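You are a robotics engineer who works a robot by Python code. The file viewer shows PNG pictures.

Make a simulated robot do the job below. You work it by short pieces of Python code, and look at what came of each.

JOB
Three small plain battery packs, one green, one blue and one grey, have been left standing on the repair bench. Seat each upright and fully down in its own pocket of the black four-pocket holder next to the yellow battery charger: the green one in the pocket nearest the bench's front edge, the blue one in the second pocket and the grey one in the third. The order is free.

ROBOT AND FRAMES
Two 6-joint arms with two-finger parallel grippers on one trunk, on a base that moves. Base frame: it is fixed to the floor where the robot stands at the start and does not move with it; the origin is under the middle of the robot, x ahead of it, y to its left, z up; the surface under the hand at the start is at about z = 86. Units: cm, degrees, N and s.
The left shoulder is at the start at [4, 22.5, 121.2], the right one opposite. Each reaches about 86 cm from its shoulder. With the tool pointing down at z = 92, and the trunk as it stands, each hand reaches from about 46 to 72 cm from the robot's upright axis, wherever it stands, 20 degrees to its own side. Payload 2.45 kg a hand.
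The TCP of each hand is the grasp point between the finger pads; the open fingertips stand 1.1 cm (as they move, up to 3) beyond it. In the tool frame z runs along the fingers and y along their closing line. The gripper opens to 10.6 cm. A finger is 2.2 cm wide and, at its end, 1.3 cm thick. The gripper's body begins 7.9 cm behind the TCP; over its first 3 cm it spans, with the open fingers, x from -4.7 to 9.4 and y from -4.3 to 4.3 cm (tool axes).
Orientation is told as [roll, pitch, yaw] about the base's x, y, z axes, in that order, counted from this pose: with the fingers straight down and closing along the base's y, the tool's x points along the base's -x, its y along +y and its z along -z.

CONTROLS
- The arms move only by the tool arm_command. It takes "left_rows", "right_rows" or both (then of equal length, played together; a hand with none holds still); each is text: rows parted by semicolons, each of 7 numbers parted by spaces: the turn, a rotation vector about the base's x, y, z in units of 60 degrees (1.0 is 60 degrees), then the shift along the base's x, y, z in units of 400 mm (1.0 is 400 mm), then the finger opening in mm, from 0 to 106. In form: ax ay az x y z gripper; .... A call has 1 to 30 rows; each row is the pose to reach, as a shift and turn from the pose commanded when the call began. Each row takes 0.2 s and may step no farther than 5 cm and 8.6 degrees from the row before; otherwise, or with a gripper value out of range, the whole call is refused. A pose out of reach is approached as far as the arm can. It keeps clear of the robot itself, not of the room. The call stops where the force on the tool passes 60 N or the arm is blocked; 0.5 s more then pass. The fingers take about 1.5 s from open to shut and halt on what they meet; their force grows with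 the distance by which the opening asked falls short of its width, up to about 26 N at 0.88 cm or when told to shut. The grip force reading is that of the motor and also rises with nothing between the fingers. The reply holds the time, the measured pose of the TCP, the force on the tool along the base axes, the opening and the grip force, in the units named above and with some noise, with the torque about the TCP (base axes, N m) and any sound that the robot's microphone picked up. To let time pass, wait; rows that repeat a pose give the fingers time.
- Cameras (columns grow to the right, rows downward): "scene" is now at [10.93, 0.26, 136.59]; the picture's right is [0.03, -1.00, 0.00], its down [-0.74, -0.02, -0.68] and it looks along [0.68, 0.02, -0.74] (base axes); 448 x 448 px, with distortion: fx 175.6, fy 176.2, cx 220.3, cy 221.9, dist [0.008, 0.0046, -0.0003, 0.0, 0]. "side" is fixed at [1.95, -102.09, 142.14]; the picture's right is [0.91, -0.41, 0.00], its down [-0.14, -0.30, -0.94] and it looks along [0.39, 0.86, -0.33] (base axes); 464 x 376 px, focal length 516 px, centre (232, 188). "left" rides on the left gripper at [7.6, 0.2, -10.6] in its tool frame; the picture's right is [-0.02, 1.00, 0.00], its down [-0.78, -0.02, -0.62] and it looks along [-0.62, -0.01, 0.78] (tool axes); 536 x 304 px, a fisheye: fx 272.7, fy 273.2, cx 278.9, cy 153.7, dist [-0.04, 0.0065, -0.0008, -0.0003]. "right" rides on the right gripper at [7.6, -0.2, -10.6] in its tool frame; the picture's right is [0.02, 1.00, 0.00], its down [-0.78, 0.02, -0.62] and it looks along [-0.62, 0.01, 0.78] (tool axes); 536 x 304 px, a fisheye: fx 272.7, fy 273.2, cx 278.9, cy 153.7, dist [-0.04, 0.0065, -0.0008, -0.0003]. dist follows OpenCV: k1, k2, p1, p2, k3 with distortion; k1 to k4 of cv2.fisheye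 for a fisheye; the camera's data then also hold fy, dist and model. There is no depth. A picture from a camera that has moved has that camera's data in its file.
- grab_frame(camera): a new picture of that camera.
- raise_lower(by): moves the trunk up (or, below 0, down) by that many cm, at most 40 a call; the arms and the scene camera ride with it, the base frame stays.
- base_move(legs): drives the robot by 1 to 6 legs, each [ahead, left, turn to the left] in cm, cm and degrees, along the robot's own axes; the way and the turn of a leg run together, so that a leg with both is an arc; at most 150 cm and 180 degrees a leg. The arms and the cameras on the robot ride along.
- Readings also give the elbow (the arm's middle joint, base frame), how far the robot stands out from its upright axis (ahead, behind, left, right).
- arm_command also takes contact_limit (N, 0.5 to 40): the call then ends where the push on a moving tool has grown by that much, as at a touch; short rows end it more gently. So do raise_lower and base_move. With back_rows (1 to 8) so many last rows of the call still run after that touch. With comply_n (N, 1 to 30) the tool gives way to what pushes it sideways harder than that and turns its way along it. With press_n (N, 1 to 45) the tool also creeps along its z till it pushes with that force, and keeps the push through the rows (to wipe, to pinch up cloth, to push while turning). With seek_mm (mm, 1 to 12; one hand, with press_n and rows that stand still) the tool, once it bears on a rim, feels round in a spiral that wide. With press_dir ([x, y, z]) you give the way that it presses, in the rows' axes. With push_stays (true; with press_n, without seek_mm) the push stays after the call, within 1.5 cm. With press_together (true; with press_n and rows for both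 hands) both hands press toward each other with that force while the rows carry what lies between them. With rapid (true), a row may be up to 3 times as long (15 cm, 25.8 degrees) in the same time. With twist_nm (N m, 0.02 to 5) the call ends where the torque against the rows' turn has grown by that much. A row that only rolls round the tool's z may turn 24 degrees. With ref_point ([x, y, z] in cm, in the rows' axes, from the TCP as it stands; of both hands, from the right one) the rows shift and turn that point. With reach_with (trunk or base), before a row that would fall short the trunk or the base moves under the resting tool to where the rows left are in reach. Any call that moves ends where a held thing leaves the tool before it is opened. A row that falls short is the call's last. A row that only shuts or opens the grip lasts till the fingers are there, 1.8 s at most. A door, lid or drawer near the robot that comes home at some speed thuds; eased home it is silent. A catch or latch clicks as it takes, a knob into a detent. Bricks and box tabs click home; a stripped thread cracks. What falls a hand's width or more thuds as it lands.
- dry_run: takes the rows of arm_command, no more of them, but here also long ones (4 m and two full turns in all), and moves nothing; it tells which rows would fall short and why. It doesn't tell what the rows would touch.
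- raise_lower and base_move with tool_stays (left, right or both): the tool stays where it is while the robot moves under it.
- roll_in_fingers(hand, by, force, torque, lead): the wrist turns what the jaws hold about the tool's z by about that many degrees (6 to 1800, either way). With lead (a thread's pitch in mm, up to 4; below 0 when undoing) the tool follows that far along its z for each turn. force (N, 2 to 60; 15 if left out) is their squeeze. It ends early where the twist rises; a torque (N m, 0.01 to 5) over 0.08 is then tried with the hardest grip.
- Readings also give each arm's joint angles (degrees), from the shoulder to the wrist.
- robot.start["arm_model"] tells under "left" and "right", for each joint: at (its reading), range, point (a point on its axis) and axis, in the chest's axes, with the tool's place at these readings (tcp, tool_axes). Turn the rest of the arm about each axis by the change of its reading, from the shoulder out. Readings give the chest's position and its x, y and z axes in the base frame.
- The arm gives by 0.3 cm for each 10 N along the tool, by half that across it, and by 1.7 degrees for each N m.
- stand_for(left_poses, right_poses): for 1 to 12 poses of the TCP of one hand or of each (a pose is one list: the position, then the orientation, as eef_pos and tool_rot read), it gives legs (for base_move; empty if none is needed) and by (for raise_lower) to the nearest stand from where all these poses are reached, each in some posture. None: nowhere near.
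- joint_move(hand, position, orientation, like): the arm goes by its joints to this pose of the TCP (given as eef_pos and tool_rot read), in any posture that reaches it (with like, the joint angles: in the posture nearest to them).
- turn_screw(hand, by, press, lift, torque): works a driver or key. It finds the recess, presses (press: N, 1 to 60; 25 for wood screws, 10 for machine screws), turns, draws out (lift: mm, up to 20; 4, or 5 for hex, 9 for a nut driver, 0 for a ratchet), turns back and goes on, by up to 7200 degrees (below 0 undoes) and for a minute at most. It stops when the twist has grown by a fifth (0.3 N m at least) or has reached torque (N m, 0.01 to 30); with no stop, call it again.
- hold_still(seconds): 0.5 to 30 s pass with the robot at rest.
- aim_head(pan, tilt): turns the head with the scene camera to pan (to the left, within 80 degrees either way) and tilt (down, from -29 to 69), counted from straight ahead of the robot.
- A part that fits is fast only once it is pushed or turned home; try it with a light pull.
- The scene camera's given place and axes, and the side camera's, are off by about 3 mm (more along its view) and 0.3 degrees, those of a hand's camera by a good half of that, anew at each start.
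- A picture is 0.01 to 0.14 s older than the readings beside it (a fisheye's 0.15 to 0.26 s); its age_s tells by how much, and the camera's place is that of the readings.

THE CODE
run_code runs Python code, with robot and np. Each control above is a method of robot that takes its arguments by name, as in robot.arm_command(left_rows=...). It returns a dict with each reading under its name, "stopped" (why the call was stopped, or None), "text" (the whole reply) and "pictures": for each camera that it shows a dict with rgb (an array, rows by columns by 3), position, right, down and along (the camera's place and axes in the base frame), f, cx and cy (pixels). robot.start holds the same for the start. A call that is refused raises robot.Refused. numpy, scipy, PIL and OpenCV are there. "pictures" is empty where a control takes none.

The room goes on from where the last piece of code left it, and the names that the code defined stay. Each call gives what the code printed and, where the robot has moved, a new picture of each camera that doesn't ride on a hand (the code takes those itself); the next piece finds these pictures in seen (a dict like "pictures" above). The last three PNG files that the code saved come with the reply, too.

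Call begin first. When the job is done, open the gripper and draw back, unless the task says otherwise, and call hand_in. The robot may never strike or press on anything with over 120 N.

Request:
begin()

```text
The code runs in /workdir/runs/start0.
time: 0.0
left_eef_pos: [45.41, 20.11, 112.69]
left_tool_rot: [0.0, 0.0, 0.0]
left_force: [0.0, 0.3, 0.1]
left_ft_torque: [-0.02, -0.02, 0.01]
left_finger_gap: 10.62
left_grip_force: 0.2
left_joint angles: [159.5, -5.1, 0.0, 105.5, 5.9, -54.1, -1.7]
left_elbow: [18.13, 19.56, 150.37]
right_eef_pos: [51.26, -22.57, 112.52]
right_tool_rot: [0.0, 0.0, -0.1]
right_force: [-0.3, -0.1, 0.3]
right_ft_torque: [-0.04, 0.0, 0.03]
right_finger_gap: 10.58
right_grip_force: 0.0
right_joint angles: [150.4, 0.0, 0.0, 91.6, -0.1, -58.8, 0.1]
right_elbow: [22.52, -22.33, 147.92]
trunk travel left (down, up): [-32.5, 18.0]
robot x, y, heading: [-0.09, 0.12, 0.3]
stands out: [55.9, 33.5, 38.9, 38.9]
chest position: [-0.01, 0.04, 121.27]
chest axes: [[1.0, 0.0, -0.0001], [0.0, 1.0, 0.0], [0.0001, 0.0, 1.0]]
head pan, tilt: [1.8, 47.5]
at 0 s; pictures: scene, side
```

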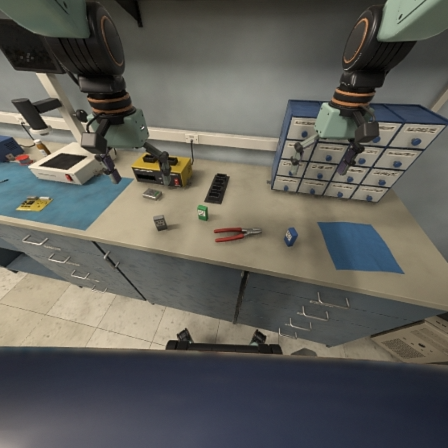

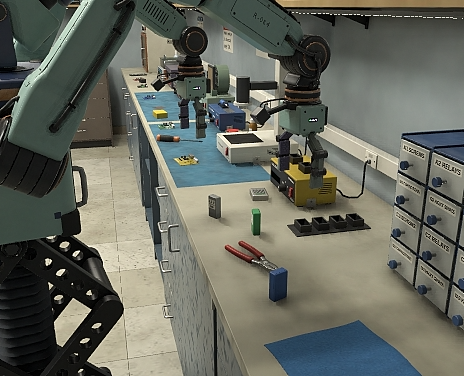

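```python
from PIL import Image
import cv2, json
def save(p,name,crop=None,s=3):
    a=p['rgb'] if isinstance(p,dict) else p
    im=Image.fromarray(np.asarray(a).astype(np.uint8))
    if crop: im=im.crop(crop)
    im=im.resize((int(im.width*s),int(im.height*s)),Image.LANCZOS); im.save(name)
print(robot.start.keys())
P=robot.start['pictures']
for k in P: print(k,{a:b for a,b in P[k].items() if a!='rgb'})
save(P['scene'],'a.png',(120,130,330,280),5)
save(P['side'],'b.png',(180,150,400,320),5)
l=robot.grab_frame(camera='left'); r=robot.grab_frame(camera='right')
print(l['text']); print({a:b for a,b in l['pictures']['left'].items() if a!='rgb'})
save(np.vstack([l['pictures']['left']['rgb'],r['pictures']['right']['rgb']]),'c.png',None,2)
print(robot.start['arm_model'])
```

```text
dict_keys(['stopped', 'text', 'time', 'left_eef_pos', 'left_tool_rot', 'left_force', 'left_ft_torque', 'left_finger_gap', 'left_grip_force', 'left_joint angles', 'left_elbow', 'right_eef_pos', 'right_tool_rot', 'right_force', 'right_ft_torque', 'right_finger_gap', 'right_grip_force', 'right_joint angles', 'right_elbow', 'trunk travel left (down, up)', 'robot x, y, heading', 'stands out', 'chest position', 'chest axes', 'head pan, tilt', 'pictures', 'arm_model'])
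scene {'position': array([ 10.93,   0.26, 136.59]), 'right': array([ 0.0321, -0.9995,  0.    ]), 'down': array([-0.7371, -0.0237, -0.6754]), 'along': array([ 0.6751,  0.0217, -0.7374]), 'f': 175.6, 'cx': 220.3, 'cy': 221.9, 'fy': 176.2, 'dist': array([ 0.008 ,  0.0046, -0.0003,  0.    ,  0.    ]), 'model': 'radial', 'age_s': 0.016}
right {'position': array([ 43.42, -22.74, 123.23]), 'right': array([-0.0209,  0.9998, -0.0017]), 'down': array([0.783 , 0.0174, 0.6218]), 'along': array([ 0.6217,  0.0116, -0.7832]), 'f': 272.7, 'cx': 278.9, 'cy': 153.7, 'fy': 273.2, 'dist': array([-0.04  ,  0.0065, -0.0008, -0.0003]), 'model': 'fisheye', 'age_s': 0.175}
left {'position': array([ 37.93,  20.23, 123.49]), 'right': array([2.270e-02, 9.998e-01, 1.000e-04]), 'down': array([ 0.7832, -0.0179,  0.6215]), 'along': array([ 0.6214, -0.0141, -0.7834]), 'f': 272.7, 'cx': 278.9, 'cy': 153.7, 'fy': 273.2, 'dist': array([-0.04  ,  0.0065, -0.0008, -0.0003]), 'model': 'fisheye', 'age_s': 0.191}
side {'position': array([   1.95, -102.09,  142.14]), 'right': array([ 0.9122, -0.4097,  0.    ]), 'down': array([-0.1359, -0.3026, -0.9434]), 'along': array([ 0.3865,  0.8606, -0.3317]), 'f': 516.5, 'cx': 232.0, 'cy': 188.0, 'age_s': 0.025}
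taken
{'position': array([ 37.93,  20.23, 123.49]), 'right': array([2.270e-02, 9.998e-01, 1.000e-04]), 'down': array([ 0.7832, -0.0179,  0.6215]), 'along': array([ 0.6214, -0.0141, -0.7834]), 'f': 272.7, 'cx': 278.9, 'cy': 153.7, 'fy': 273.2, 'dist': array([-0.04  ,  0.0065, -0.0008, -0.0003]), 'model': 'fisheye', 'age_s': 0.191}
{'left': {'at': [159.5, -5.11, 0.0, 105.47, 5.91, -54.1, -1.68], 'range': [[-66.0, 170.0], [-23.0, 147.0], [0.0, 0.0], [2.0, 144.0], [-164.0, 164.0], [-115.0, 115.0], [-172.0, 172.0]], 'point': [[3.99, 15.5, 0.0], [3.99, 22.5, 0.0], [7.39, 21.63, 9.1], [18.14, 19.61, 29.28], [28.06, 19.59, 25.79], [45.4, 20.1, 13.24], [45.4, 20.1, 7.74]], 'axis': [[0.0, -1.0, 0.0], [-0.9367, 0.0, 0.3502], [0.0, 0.0, 0.0], [0.0312, 0.996, 0.0834], [-0.8098, -0.0237, 0.5863], [0.0293, -0.9996, 0.0], [0.0, 0.0, 1.0]], 'slides': [False, False, False, False, False, False, False], 'tcp': [45.4, 20.1, -8.46], 'tool_axes': [[-1.0, 0.0, 0.0], [0.0, 1.0, 0.0], [0.0, 0.0, -1.0]]}, 'right': {'at': [150.41, 0.02, 0.0, 91.55, -0.05, -58.84, 0.08], 'range': [[-66.0, 170.0], [-23.0, 147.0], [0.0, 0.0], [2.0, 144.0], [-164.0, 164.0], [-115.0, 115.0], [-172.0, 172.0]], 'point': [[3.99, -15.5, 0.0], [3.99, -22.5, 0.0], [8.81, -22.5, 8.48], [22.65, -22.51, 26.79], [32.83, -22.52, 24.15], [51.16, -22.52, 13.08], [51.16, -22.52, 7.58]], 'axis': [[0.0, -1.0, 0.0], [0.8696, 0.0, -0.4937], [0.0, 0.0, 0.0], [0.0002, 1.0, 0.0004], [0.8559, 0.0, -0.5171], [0.0003, -1.0, 0.0004], [0.0004, -0.0004, -1.0]], 'slides': [False, False, False, False, False, False, False], 'tcp': [51.16, -22.52, -8.62], 'tool_axes': [[-1.0, 0.0012, -0.0004], [0.0012, 1.0, -0.0004], [0.0004, -0.0004, -1.0]]}}
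at 0 s; pictures: a.png, b.png, c.png
```

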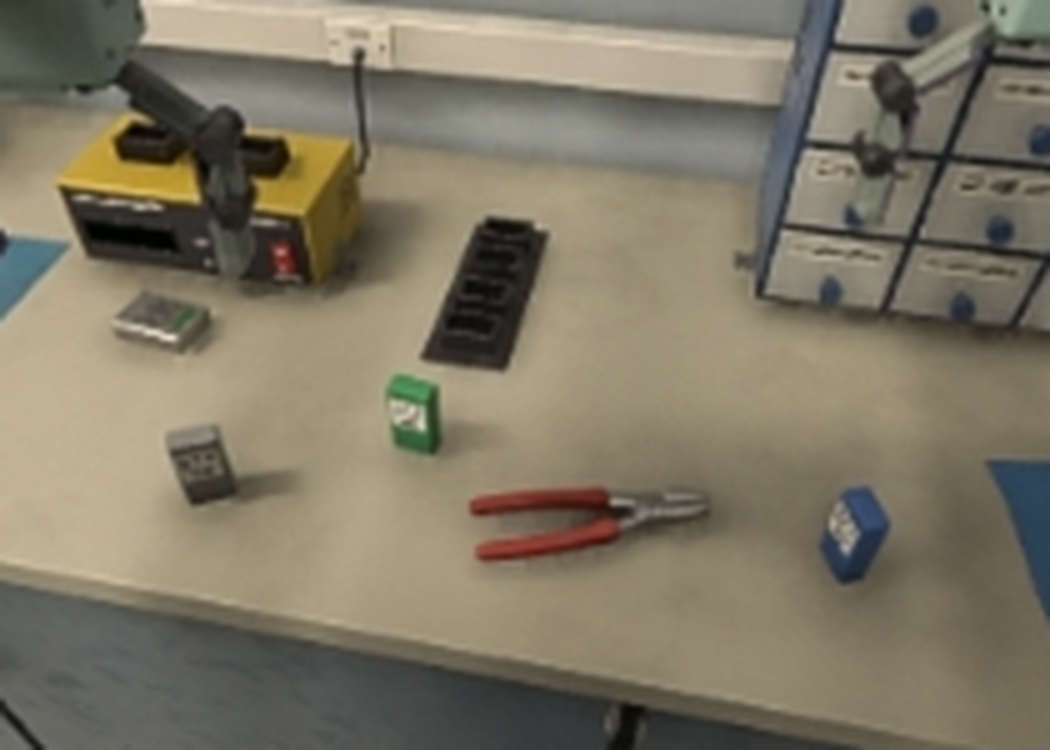

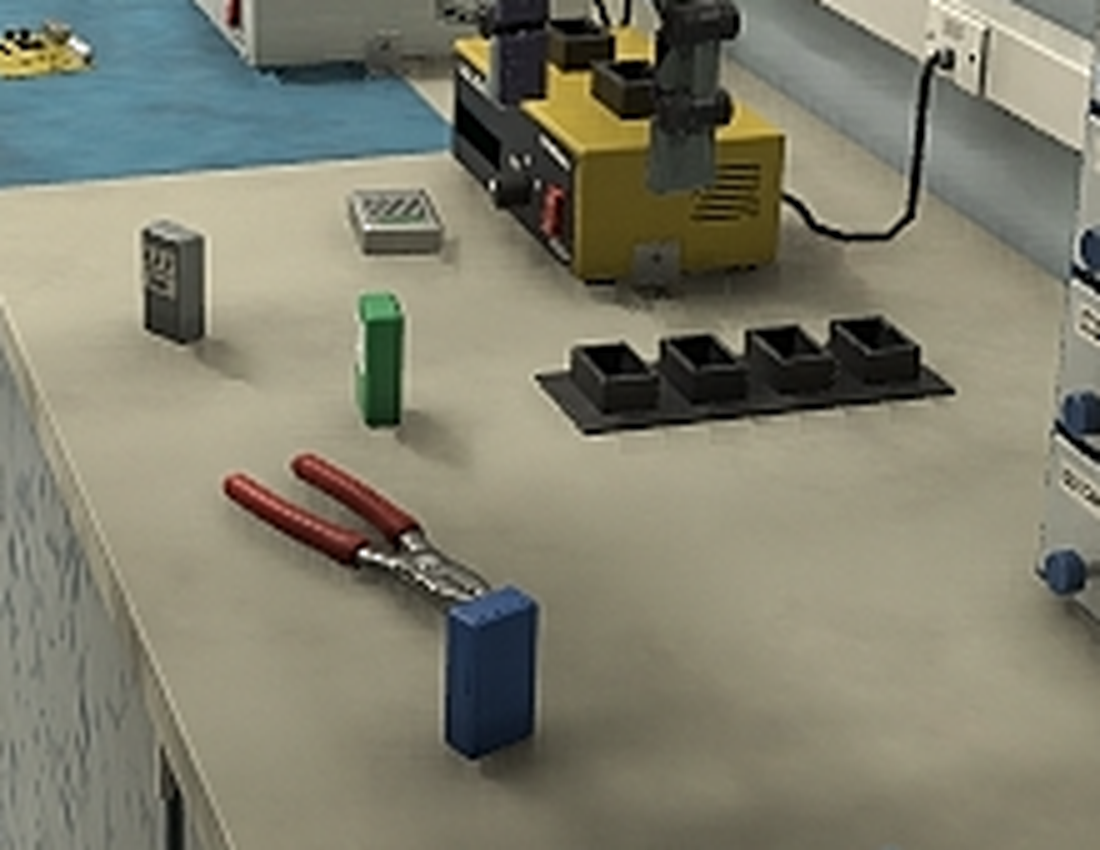

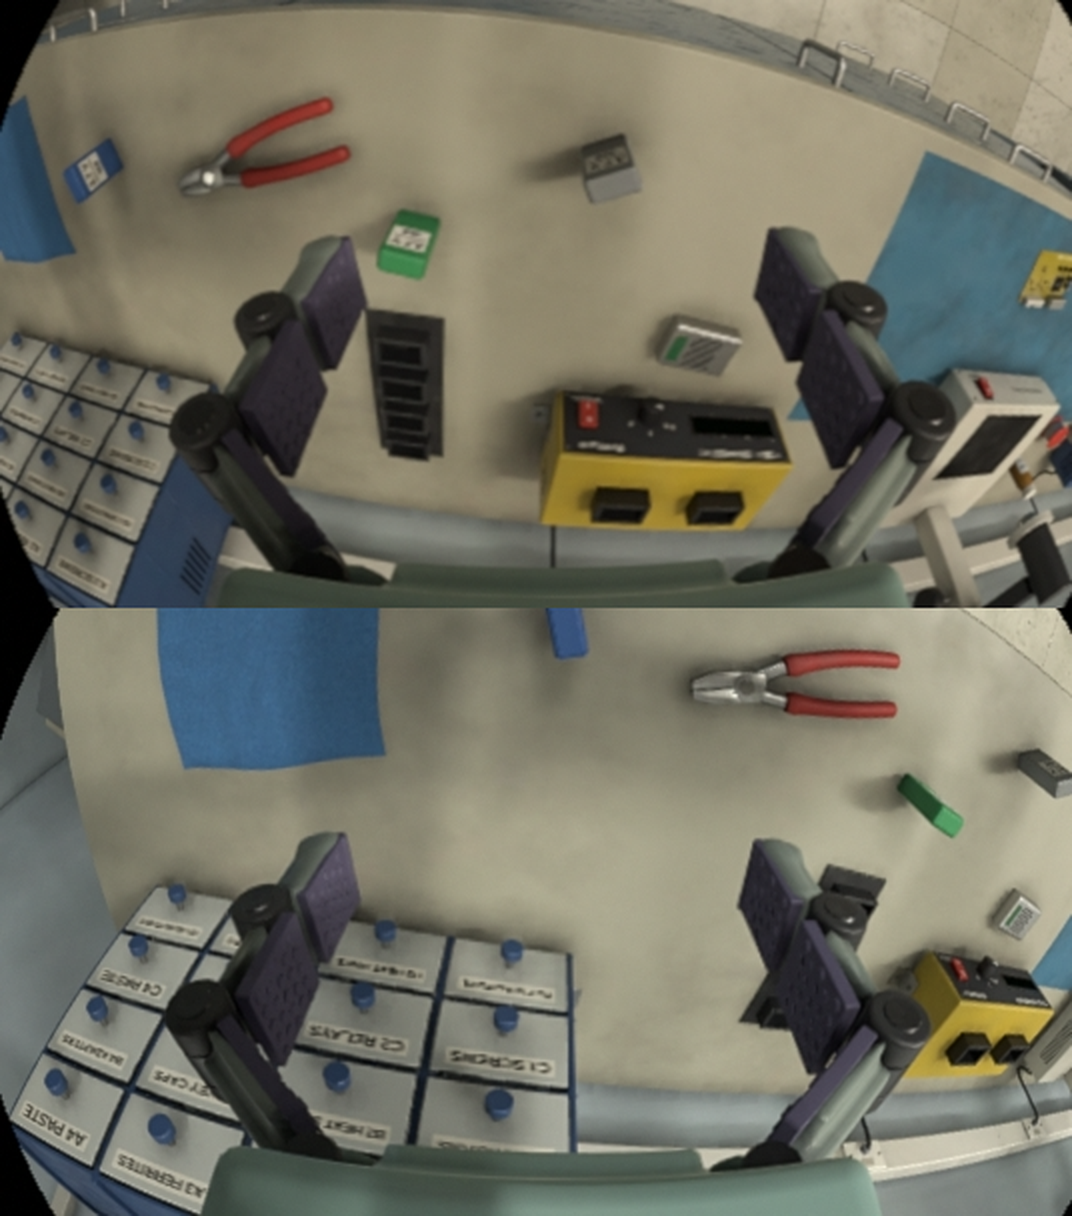

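```python
from scipy.spatial.transform import Rotation as Rot
from scipy.optimize import least_squares
def Kof(p): return np.array([[p['f'],0,p['cx']],[0,p.get('fy',p['f']),p['cy']],[0,0,1.]])
def Rof(p): return np.array([p['right'],p['down'],p['along']],float)
def ray(p,u,v):
    pt=np.array([[[u,v]]],float); m=p.get('model')
    if m=='fisheye': x=cv2.fisheye.undistortPoints(pt,Kof(p),np.array(p['dist'],float))[0,0]
    elif m=='radial': x=cv2.undistortPoints(pt,Kof(p),np.array(p['dist'],float))[0,0]
    else: x=np.array([(u-p['cx'])/p['f'],(v-p['cy'])/p['f']])
    d=Rof(p).T@np.array([x[0],x[1],1]); return d/np.linalg.norm(d)
def proj(p,X):
    X=np.atleast_2d(np.array(X,float)); c=(X-p['position'])@Rof(p).T; m=p.get('model')
    if m=='fisheye':
        r=np.hypot(c[:,0],c[:,1]); th=np.arctan2(r,c[:,2]); k=p['dist']
        td=th*(1+k[0]*th**2+k[1]*th**4+k[2]*th**6+k[3]*th**8); s=td/np.maximum(r,1e-9)
        return np.c_[p['f']*c[:,0]*s+p['cx'],p['fy']*c[:,1]*s+p['cy']]
    if m=='radial': return cv2.projectPoints(c,np.zeros(3),np.zeros(3),Kof(p),np.array(p['dist'],float))[0][:,0]
    return np.c_[p['f']*c[:,0]/c[:,2]+p['cx'],p['f']*c[:,1]/c[:,2]+p['cy']]
def onz(p,u,v,z):
    d=ray(p,u,v); return p['position']+d*(z-p['position'][2])/d[2]
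def tri(obs):
    A=np.zeros((3,3));b=np.zeros(3)
    for p,u,v in obs:
        d=ray(p,u,v);M=np.eye(3)-np.outer(d,d);A+=M;b+=M@p['position']
    X=np.linalg.solve(A,b); return X,[np.round(proj(p,X)[0]-[u,v],1) for p,u,v in obs]
np.set_printoptions(precision=2,suppress=True,linewidth=150)
sc=P['scene'];sd=P['side'];L0=l['pictures']['left'];R0=r['pictures']['right']
a=lambda x,y:(sc,120+x/5-.5,130+y/5-.5)
b=lambda x,y:(sd,180+x/5-.5,150+y/5-.5)
cl=lambda x,y:(L0,x/2-.5,y/2-.5)
cr=lambda x,y:(R0,x/2-.5,(y-608)/2-.5)
print('green top',tri([a(412,385),b(381,303),cl(402,264),cr(951,826)]))
print('grey top',tri([a(193,436),b(173,231),cl(613,185)]))
print('blue top',tri([a(866,508),b(492,604),cr(571,640)]))
print('holder FL',tri([a(422,358),b(535,377),cl(444,317)]))
print('holder FR',tri([a(506,368),b(585,433),cl(367,309)]))
print('holder BR',tri([a(549,232),b(955,392)]))
for n,(x,y) in enumerate([(612,357),(700,348),(787,339),(873,331)]): print(n,onz(*b(x,y),88.5))
```

```text
green top (array([58.4 ,  8.59, 92.43]), [array([-0. ,  0.8]), array([0.1, 0.1]), array([-0.7,  0.5]), array([0.7, 1.5])])
grey top (array([52.85, 23.31, 92.43]), [array([0.1, 0.5]), array([ 0.2, -0.4]), array([0. , 0.6])])
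blue top (array([ 48.16, -22.03,  92.39]), [array([-0.3, -0.2]), array([ 0.9, -0.1]), array([-0.1, -1.8])])
holder FL (array([68.24,  9.23, 86.47]), [array([-0.1,  0.8]), array([ 0.4, -0.6]), array([-0.2,  0.9])])
holder FR (array([67.13,  1.99, 86.45]), [array([-0.2,  0.9]), array([ 0.7, -0.9]), array([-0.4,  0.7])])
holder BR (array([87.69, -1.8 , 86.63]), [array([-0. ,  0.6]), array([ 0.6, -1.1])])
0 [70.58  5.5  88.5 ]
1 [75.52  4.63 88.5 ]
2 [80.49  3.77 88.5 ]
3 [85.41  2.79 88.5 ]
at 0 s; pictures: none, as the robot has not moved
```

```python
for x,y in [(0,562),(300,610),(620,675),(1000,742)]: print('edge',onz(*a(x,y),86.2))
for x,y in [(10,305),(120,580),(235,845)]: print('edge s',onz(*b(x,y),86.2))
save(sc,'a.png',None,2.5)
print(robot.stand_for(left_poses=[[80.5,3.8,91,0,0,-10],[70.6,5.5,91,0,0,-10],[80.5,3.8,100,0,0,-10]])['text'])
print(robot.stand_for(right_poses=[[75.5,4.6,91,0,0,-10],[75.5,4.6,100,0,0,-10]])['text'])
for p in (-15,-25,-35):
    print(p,robot.stand_for(left_poses=[[80.5,3.8,91,0,p,-10],[70.6,5.5,91,0,p,-10],[80.5,3.8,100,0,p,-10]])['text'])
```

```text
edge [46.42 36.85 86.2 ]
edge [43.14 15.06 86.2 ]
edge [38.97 -6.23 86.2 ]
edge [ 35.28 -28.78  86.2 ]
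edge s [45.67 31.08 86.2 ]
edge s [39.28 -3.06 86.2 ]
edge s [ 35.55 -24.71  86.2 ]
legs: None
by: None
legs: None
by: None
-15 legs: [[0.0, 22.5, 0.0], [0.0, 0.0, -60.0]]
by: 0.0
-25 legs: [[0.0, 22.5, 0.0], [0.0, 0.0, -60.0]]
by: 0.0
-35 legs: [[0.0, 22.5, 0.0], [0.0, 0.0, -60.0]]
by: -10.0
at 0 s; pictures: scene, side, a.png
```

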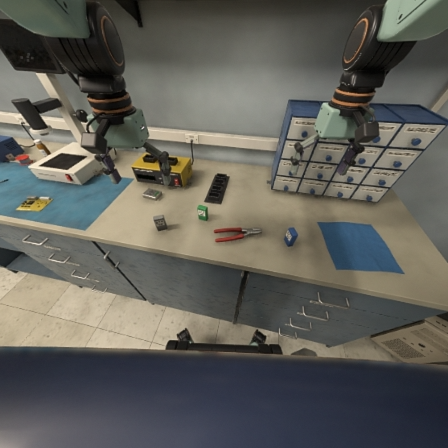

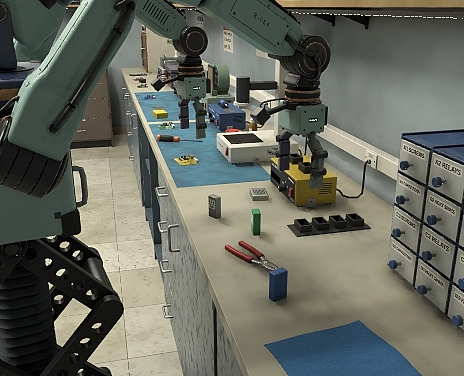

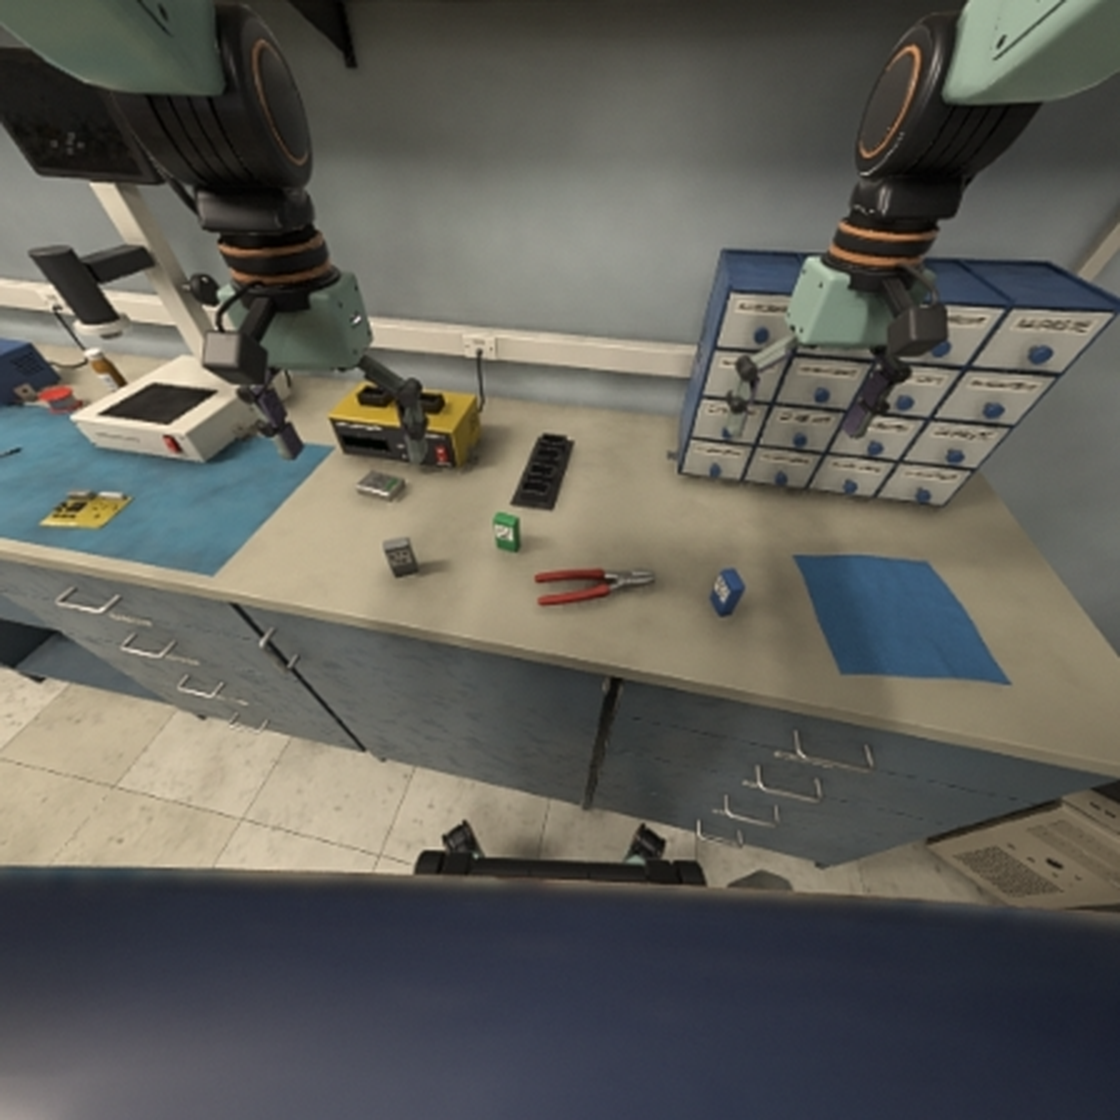

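```python
A=lambda x,y:(sc,x/2.5-.5,y/2.5-.5)
for z in (5,10,20,50,60,70):
    print(z,onz(*A(460,822),z),onz(*A(645,826),z),onz(*A(560,855),z))
print('kick',onz(*A(585,806),10),onz(*A(585,806),0),onz(*A(365,752),10))
d=ray(sd,124,303)
for y in (-15,-10,0): print(y,sd['position']+d*(y-sd['position'][1])/d[1])
save(sd,'a.png',None,2.5)
def dry(hand,pos,rot,cur):
    p0=np.array(cur[hand+'_eef_pos']);R0_=Rot.from_euler('xyz',cur[hand+'_tool_rot'],degrees=True)
    R1=Rot.from_euler('xyz',rot,degrees=True)
    rv=np.degrees((R1*R0_.inv()).as_rotvec())/60; s=(np.array(pos)-p0)/40
    return robot.dry_run(**{hand+'_rows':' '.join('%.4f'%v for v in [*rv,*s])+' 60'})['text']
for x in (66,68,70,72):
    print(x,dry('left',[x,20,91],[0,0,0],robot.start))
for p in (-15,-25,-35):
  for x in (72,76,80):
    print(p,x,dry('left',[x,20,91],[0,p,0],robot.start))
```

```text
5 [36.79 25.13  5.  ] [ 37.44 -23.05   5.  ] [30.48 -1.11  5.  ]
10 [35.81 24.18 10.  ] [ 36.44 -22.17  10.  ] [29.73 -1.06 10.  ]
20 [33.85 22.29 20.  ] [ 34.42 -20.4   20.  ] [28.25 -0.96 20.  ]
50 [27.95 16.62 50.  ] [ 28.38 -15.08  50.  ] [23.79 -0.64 50.  ]
60 [25.98 14.73 60.  ] [ 26.36 -13.31  60.  ] [22.31 -0.54 60.  ]
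70 [24.02 12.84 70.  ] [ 24.35 -11.54  70.  ] [20.82 -0.43 70.  ]
kick [40.35 -7.27 10.  ] [42.68 -7.87  0.  ] [51.77 53.42 10.  ]
-15 [ 18.35 -15.    88.46]
-10 [ 19.29 -10.    85.38]
0 [21.17 -0.   79.21]
66 every row is in reach
68 every row is in reach
70 left hand would fall short: row 1 (row 1: the arm is stretched; short by 2.8 cm and 0.0 degrees; no clear posture reaches the last pose from here; it does with the base 10.0 cm ahead and 0.0 to the left; it does with the tool turned by [0.0, -30.0, 0.0] degrees about the base axes; with reach_with the robot looks for a place from which the rows are in reach)
72 left hand would fall short: row 1 (row 1: the arm is stretched; short by 5.0 cm and 0.0 degrees; no clear posture reaches the last pose from here; it does with the base 10.0 cm ahead and 0.0 to the left; it does with the tool turned by [0.0, -30.0, 0.0] degrees about the base axes; with reach_with the robot looks for a place from which the rows are in reach)
-15 72 every row is in reach
-15 76 left hand would fall short: row 1 (row 1: the arm is stretched; short by 3.7 cm and 1.0 degrees; no clear posture reaches the last pose from here; it does with the base 10.0 cm ahead and 0.0 to the left; it does with the tool turned by [0.0, -30.0, 0.0] degrees about the base axes; with reach_with the robot looks for a place from which the rows are in reach)
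-15 80 left hand would fall short: row 1 (row 1: the arm is stretched; short by 8.8 cm and 3.0 degrees; no clear posture reaches the last pose from here; it does with the base 20.0 cm ahead and 0.0 to the left; with reach_with the robot looks for a place from which the rows are in reach)
-25 72 every row is in reach
-25 76 every row is in reach
-25 80 left hand would fall short: row 1 (row 1: the arm is stretched; short by 4.7 cm and 3.0 degrees; no clear posture reaches the last pose from here; it does with the base 10.0 cm ahead and 0.0 to the left; with reach_with the robot looks for a place from which the rows are in reach)
-35 72 every row is in reach
-35 76 every row is in reach
-35 80 left hand would fall short: row 1 (row 1: the arm is stretched; short by 0.7 cm and 0.0 degrees; the last pose is in reach with the trunk moved by -5.0 cm; with reach_with the robot looks for a place from which the rows are in reach)
at 0 s; pictures: scene, side, a.png
```

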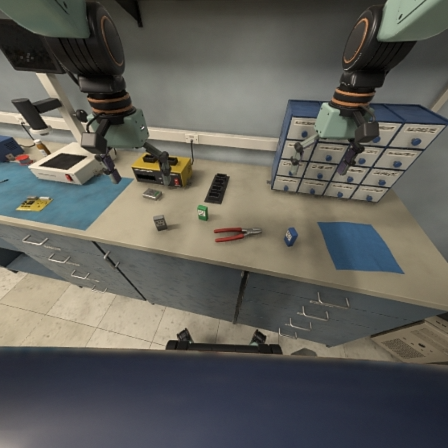

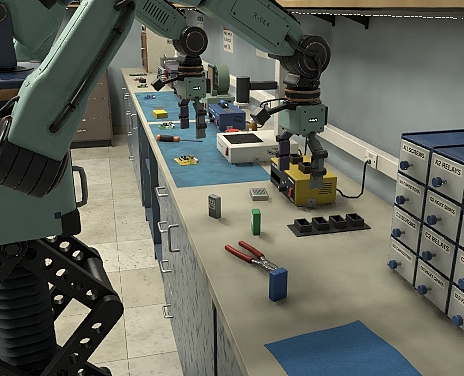

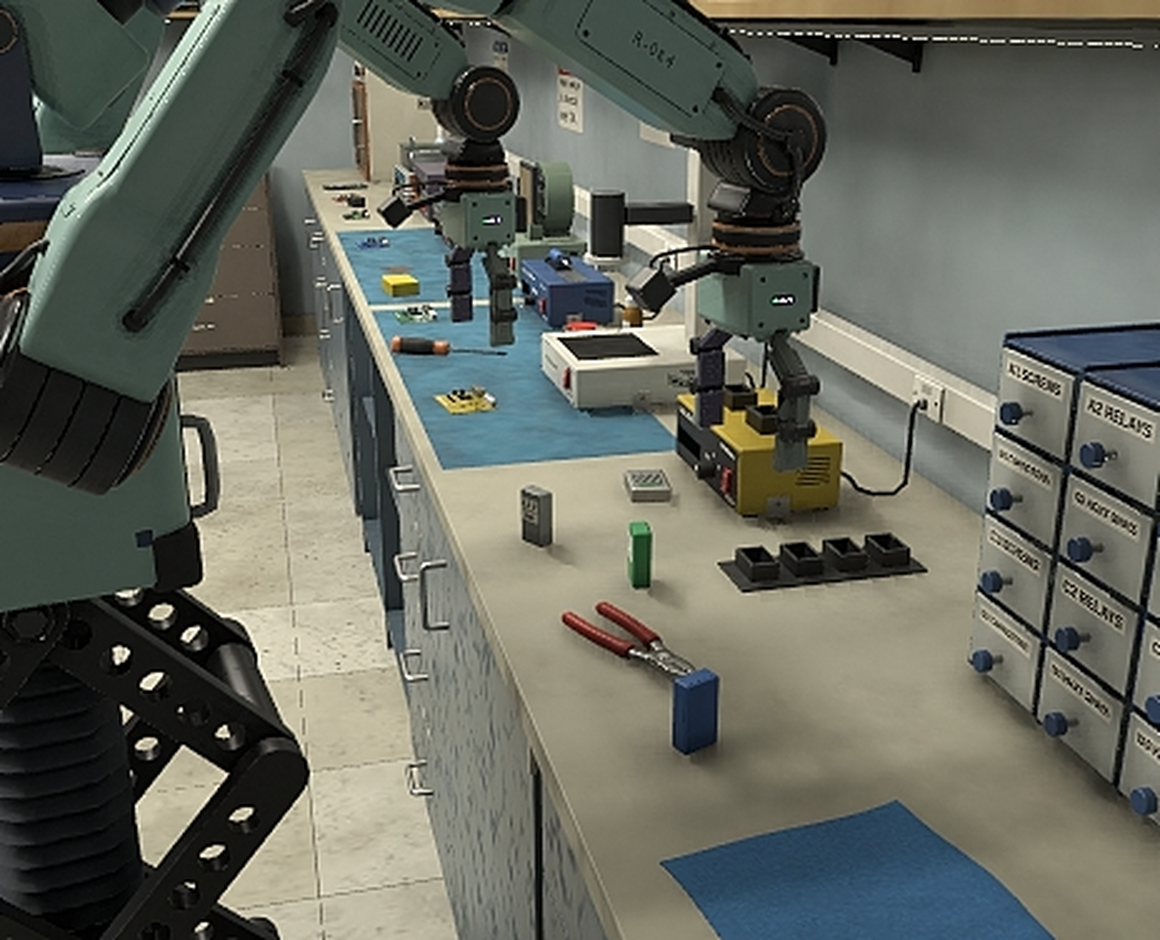

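```python
S=dict(robot.start)
def upd(r):
    global S
    if 'left_eef_pos' in r: S=r
    return r
def brief(r,h='left'):
    print('t',r.get('time'),'stop',r.get('stopped'),'| pos',r[h+'_eef_pos'],'rot',r[h+'_tool_rot'],'F',r[h+'_force'],'T',r[h+'_ft_torque'],'gap',r[h+'_finger_gap'],'grip',r[h+'_grip_force'])
    for ln in r['text'].split('\n'):
        if any(w in ln.lower() for w in ('sound','short','click','thud','heard','left the')): print('   !',ln)
r=upd(robot.base_move(legs=[[0,0,-10.5]])); print(r['text'])
```

```text
time: 2.6
left_eef_pos: [48.43, 11.48, 112.62]
left_tool_rot: [0.0, 0.1, -10.6]
left_force: [0.7, 0.2, 0.4]
left_ft_torque: [-0.02, 0.01, 0.02]
left_finger_gap: 10.62
left_grip_force: 0.1
left_joint angles: [159.5, -5.2, 0.0, 105.5, 6.0, -54.1, -1.7]
left_elbow: [21.45, 15.95, 150.47]
right_eef_pos: [46.32, -31.4, 112.52]
right_tool_rot: [-0.1, -0.1, -10.4]
right_force: [0.4, 0.3, -0.7]
right_ft_torque: [0.01, 0.03, 0.0]
right_finger_gap: 10.58
right_grip_force: 0.0
right_joint angles: [150.4, 0.1, 0.0, 91.5, -0.1, -58.9, 0.1]
right_elbow: [18.08, -25.93, 147.71]
trunk travel left (down, up): [-32.5, 18.0]
robot x, y, heading: [-0.06, -0.01, -10.7]
stands out: [56.0, 33.0, 38.9, 38.9]
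chest position: [0.05, -0.07, 121.31]
chest axes: [[0.9831, -0.1832, -0.0008], [0.1832, 0.9831, -0.001], [0.001, 0.0008, 1.0]]
head pan, tilt: [1.8, 47.5]
at 3 s; pictures: scene, side
```

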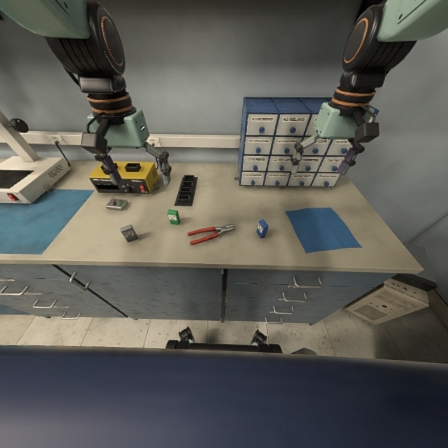

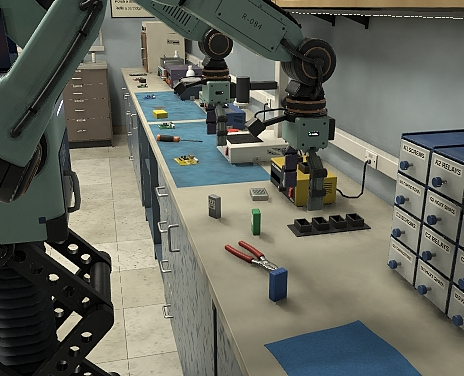

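```python
def E(rot): return Rot.from_euler('xyz',rot,degrees=True)
for p in (-25,-30,-35):
    for pos in ([80.5,3.8,91],[80.5,3.8,98],[78,4.2,91],[78,4.2,98]):
        print(p,pos,dry('left',pos,[0,p,-10.4],S)[:260])
for pos,yaw in (([48.2,-22,91],-70),([48.2,-22,102],-70),([52.8,23.3,91],15),([58.4,8.6,91],-15)):
    print(pos,dry('left',pos,[0,-30,yaw],S)[:300])
sc2=seen['scene']; save(sc2,'a.png',(140,240,330,360),5)
```

```text
-25 [80.5, 3.8, 91] left hand would fall short: row 1 (row 1: the arm is stretched; short by 2.5 cm and 2.0 degrees; no clear posture reaches the last pose from here; it does with the base 10.0 cm ahead and 0.0 to the left; it does with the tool turned by [-5.0, -30.0, 0.0] degre
-25 [80.5, 3.8, 98] left hand would fall short: row 1 (row 1: the arm is stretched; short by 1.6 cm and 1.0 degrees; no clear posture reaches the last pose from here; it does with the base 10.0 cm ahead and 0.0 to the left; it does with the tool turned by [-5.0, -30.0, 0.0] degre
-25 [78, 4.2, 91] every row is in reach
-25 [78, 4.2, 98] every row is in reach
-30 [80.5, 3.8, 91] left hand would fall short: row 1 (row 1: the arm is stretched; short by 0.4 cm and 0.0 degrees; the last pose is in reach with the trunk moved by -5.0 cm; with reach_with the robot looks for a place from which the rows are in reach)
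-30 [80.5, 3.8, 98] every row is in reach
-30 [78, 4.2, 91] every row is in reach
-30 [78, 4.2, 98] every row is in reach
-35 [80.5, 3.8, 91] every row is in reach
-35 [80.5, 3.8, 98] every row is in reach
-35 [78, 4.2, 91] every row is in reach
-35 [78, 4.2, 98] every row is in reach
[48.2, -22, 91] left hand would fall short: row 1 (row 1: the arm would meet the robot's body; short by 33.3 cm and 55.0 degrees; no clear posture reaches the last pose from here; it does with the base -7.1 cm ahead and -7.1 to the left and the trunk moved by 15.0; with reach_with the robot looks for a place from w
[48.2, -22, 102] left hand would fall short: row 1 (row 1: the arm would meet the robot's body; short by 29.0 cm and 54.0 degrees; no clear posture reaches the last pose from here; it does with the base -14.1 cm ahead and -14.1 to the left; with reach_with the robot looks for a place from which the rows are in reach
[52.8, 23.3, 91] every row is in reach
[58.4, 8.6, 91] left hand would fall short: row 1 (row 1: the arm can't take that pose from this posture; short by 4.4 cm and 6.0 degrees; another posture of the arm reaches the last pose; with reach_with the robot looks for a place from which the rows are in reach)
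at 3 s; pictures: scene, side, a.png
```

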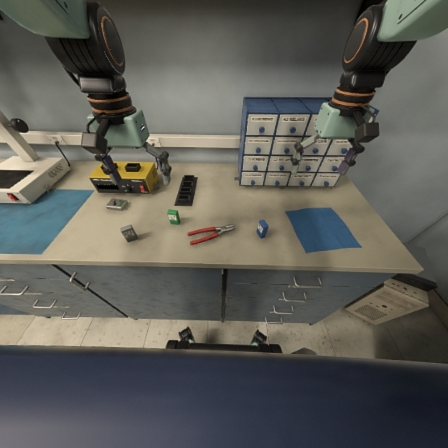

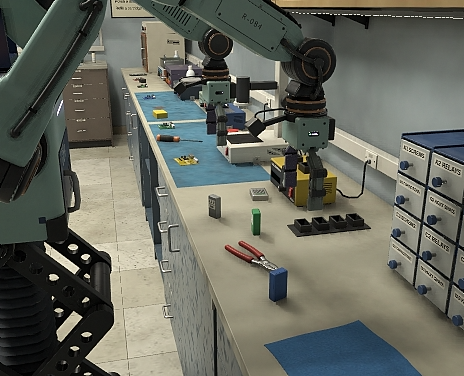

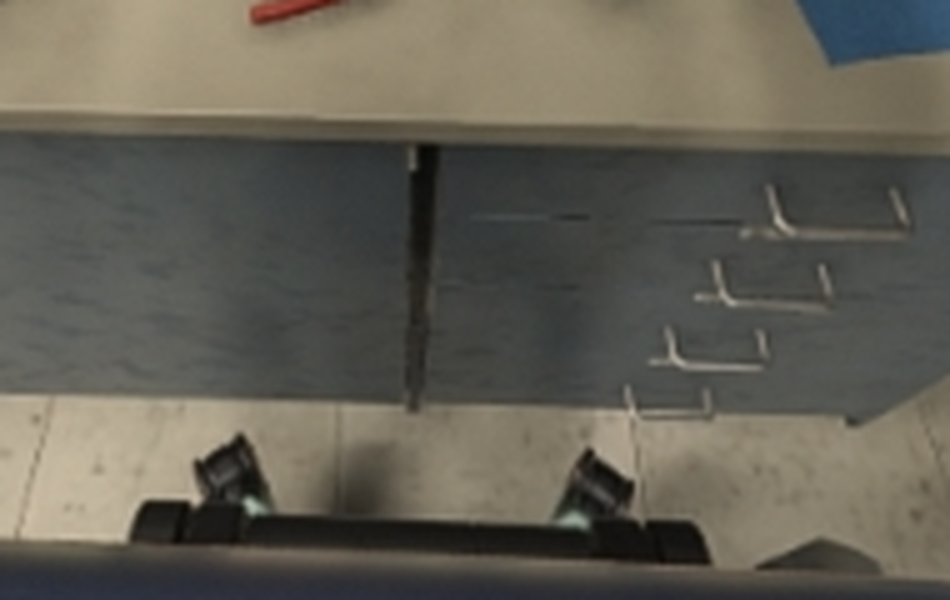

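```python
GR={'left':106,'right':106}
def pose(h): return np.array(S[h+'_eef_pos'],float),E(S[h+'_tool_rot'])
def mkrows(h,pos,rot,grip=None,step=2.5,astep=5,rest=1,smooth=True):
    p0,r0=pose(h); r1=E(rot) if rot is not None else r0
    d=np.array(pos,float)-p0; rv=np.degrees((r1*r0.inv()).as_rotvec())
    n=max(1,int(np.ceil(max(np.linalg.norm(d)/step,np.linalg.norm(rv)/astep))))
    if smooth and n>2: n+=2
    n=min(n,30-rest)
    w=np.ones(n)
    if smooth and n>4: w[[0,-1]]=.35; w[[1,-2]]=.7
    f=np.cumsum(w)/w.sum(); f=np.r_[f,np.ones(rest)]
    g=GR[h] if grip is None else grip
    return '; '.join(' '.join('%.5f'%v for v in [*(rv*t/60),*(d*t/40)])+' %.1f'%g for t in f)
def go(h,pos,rot=None,grip=None,step=2.5,astep=5,rest=2,check=True,quiet=False,**kw):
    rows=mkrows(h,pos,rot,grip,step,astep,rest)
    if check:
        t=robot.dry_run(**{h+'_rows':rows})['text']
        if 'every row is in reach' not in t:
            print('DRY:',t); raise RuntimeError('not in reach')
    if grip is not None: GR[h]=grip
    r=upd(robot.arm_command(**{h+'_rows':rows},**kw))
    if not quiet: brief(r,h)
    return r
def rel(h,d=(0,0,0),rv=(0,0,0),grip=None,n=1,rest=2,quiet=False,**kw):
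    if grip is not None: GR[h]=grip
    f=np.r_[np.arange(1,n+1)/n,np.ones(rest)]
    rows='; '.join(' '.join('%.5f'%v for v in [*(np.array(rv)*t/60),*(np.array(d)*t/40)])+' %.1f'%GR[h] for t in f)
    r=upd(robot.arm_command(**{h+'_rows':rows},**kw))
    if not quiet: brief(r,h)
    return r
def snap(c,wait=0.5):
    if wait: upd(robot.hold_still(seconds=wait))
    p=robot.grab_frame(camera=c)['pictures'][c]
    if c in('left','right'): p['tcp']=np.array(S[c+'_eef_pos']);p['rot']=np.array(S[c+'_tool_rot'])
    return p
go('left',[60,7.4,104],[0,0,-10.4],grip=80)
V1=snap('left')
go('left',[71,5.4,97],[0,-12,-10.4])
V2=snap('left')
save(V1,'a.png',None,2.5);save(V2,'b.png',None,2.5)
```

```text
t 4.9 stop None | pos [59.75, 7.31, 104.1] rot [0.0, 0.1, -10.6] F [-0.4, 0.5, 0.2] T [0.0, -0.05, -0.01] gap 7.98 grip 0.0
t 7.4 stop None | pos [71.09, 5.53, 96.99] rot [0.4, -11.9, -10.2] F [0.1, -0.8, 0.1] T [-0.02, -0.04, -0.02] gap 7.98 grip 0.1
at 8 s; pictures: scene, side, a.png, b.png
```

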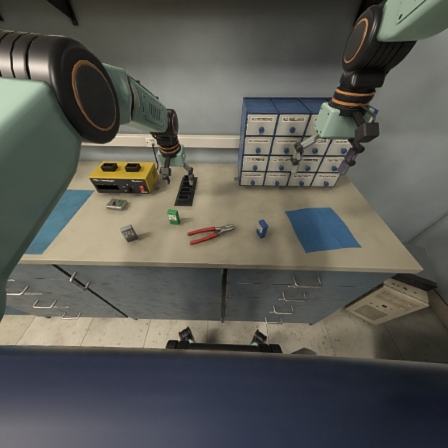

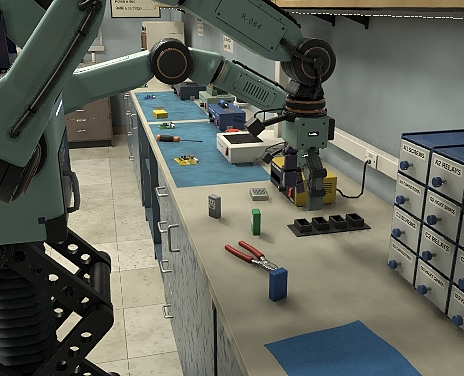

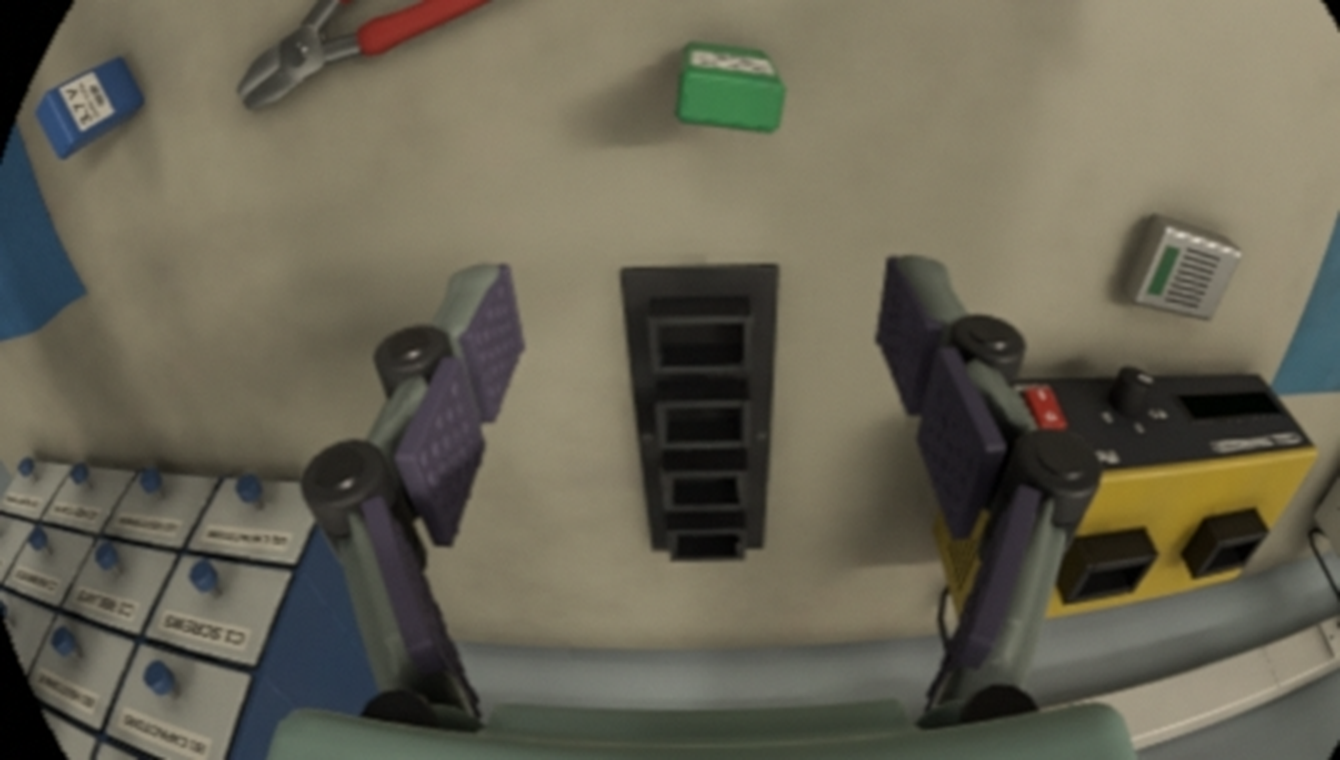

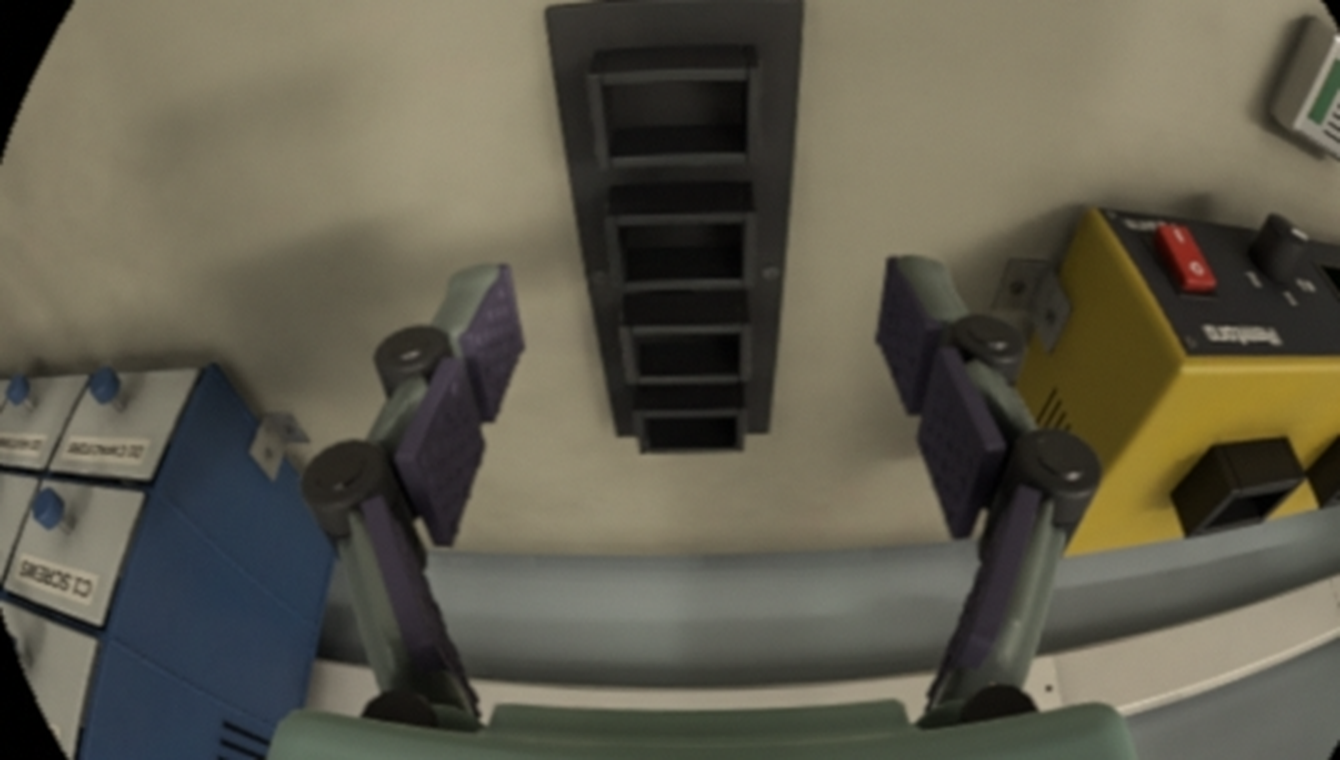

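```python
def bright(p,g=0.55):
    a=np.asarray(p['rgb'] if isinstance(p,dict) else p).astype(float)/255
    return (np.clip(a**g*1.1,0,1)*255).astype(np.uint8)
def avg(c,n=4):
    ps=[snap(c,0.5 if i==0 else 0) for i in range(n)]
    p=dict(ps[0]); p['rgb']=np.mean([q['rgb'] for q in ps],0)
    for k in('position','right','down','along'): p[k]=np.mean([q[k] for q in ps],0)
    return p
V2=avg('left')
save(bright(V2),'a.png',(205,0,335,190),6)
save(bright(V1),'b.png',(235,0,335,235),5)
print(V2['position'],V1['position'])
```

```text
[ 61.7    7.55 105.99] [ 52.55   8.84 114.92]
at 8 s; pictures: scene, side, a.png, b.png
```

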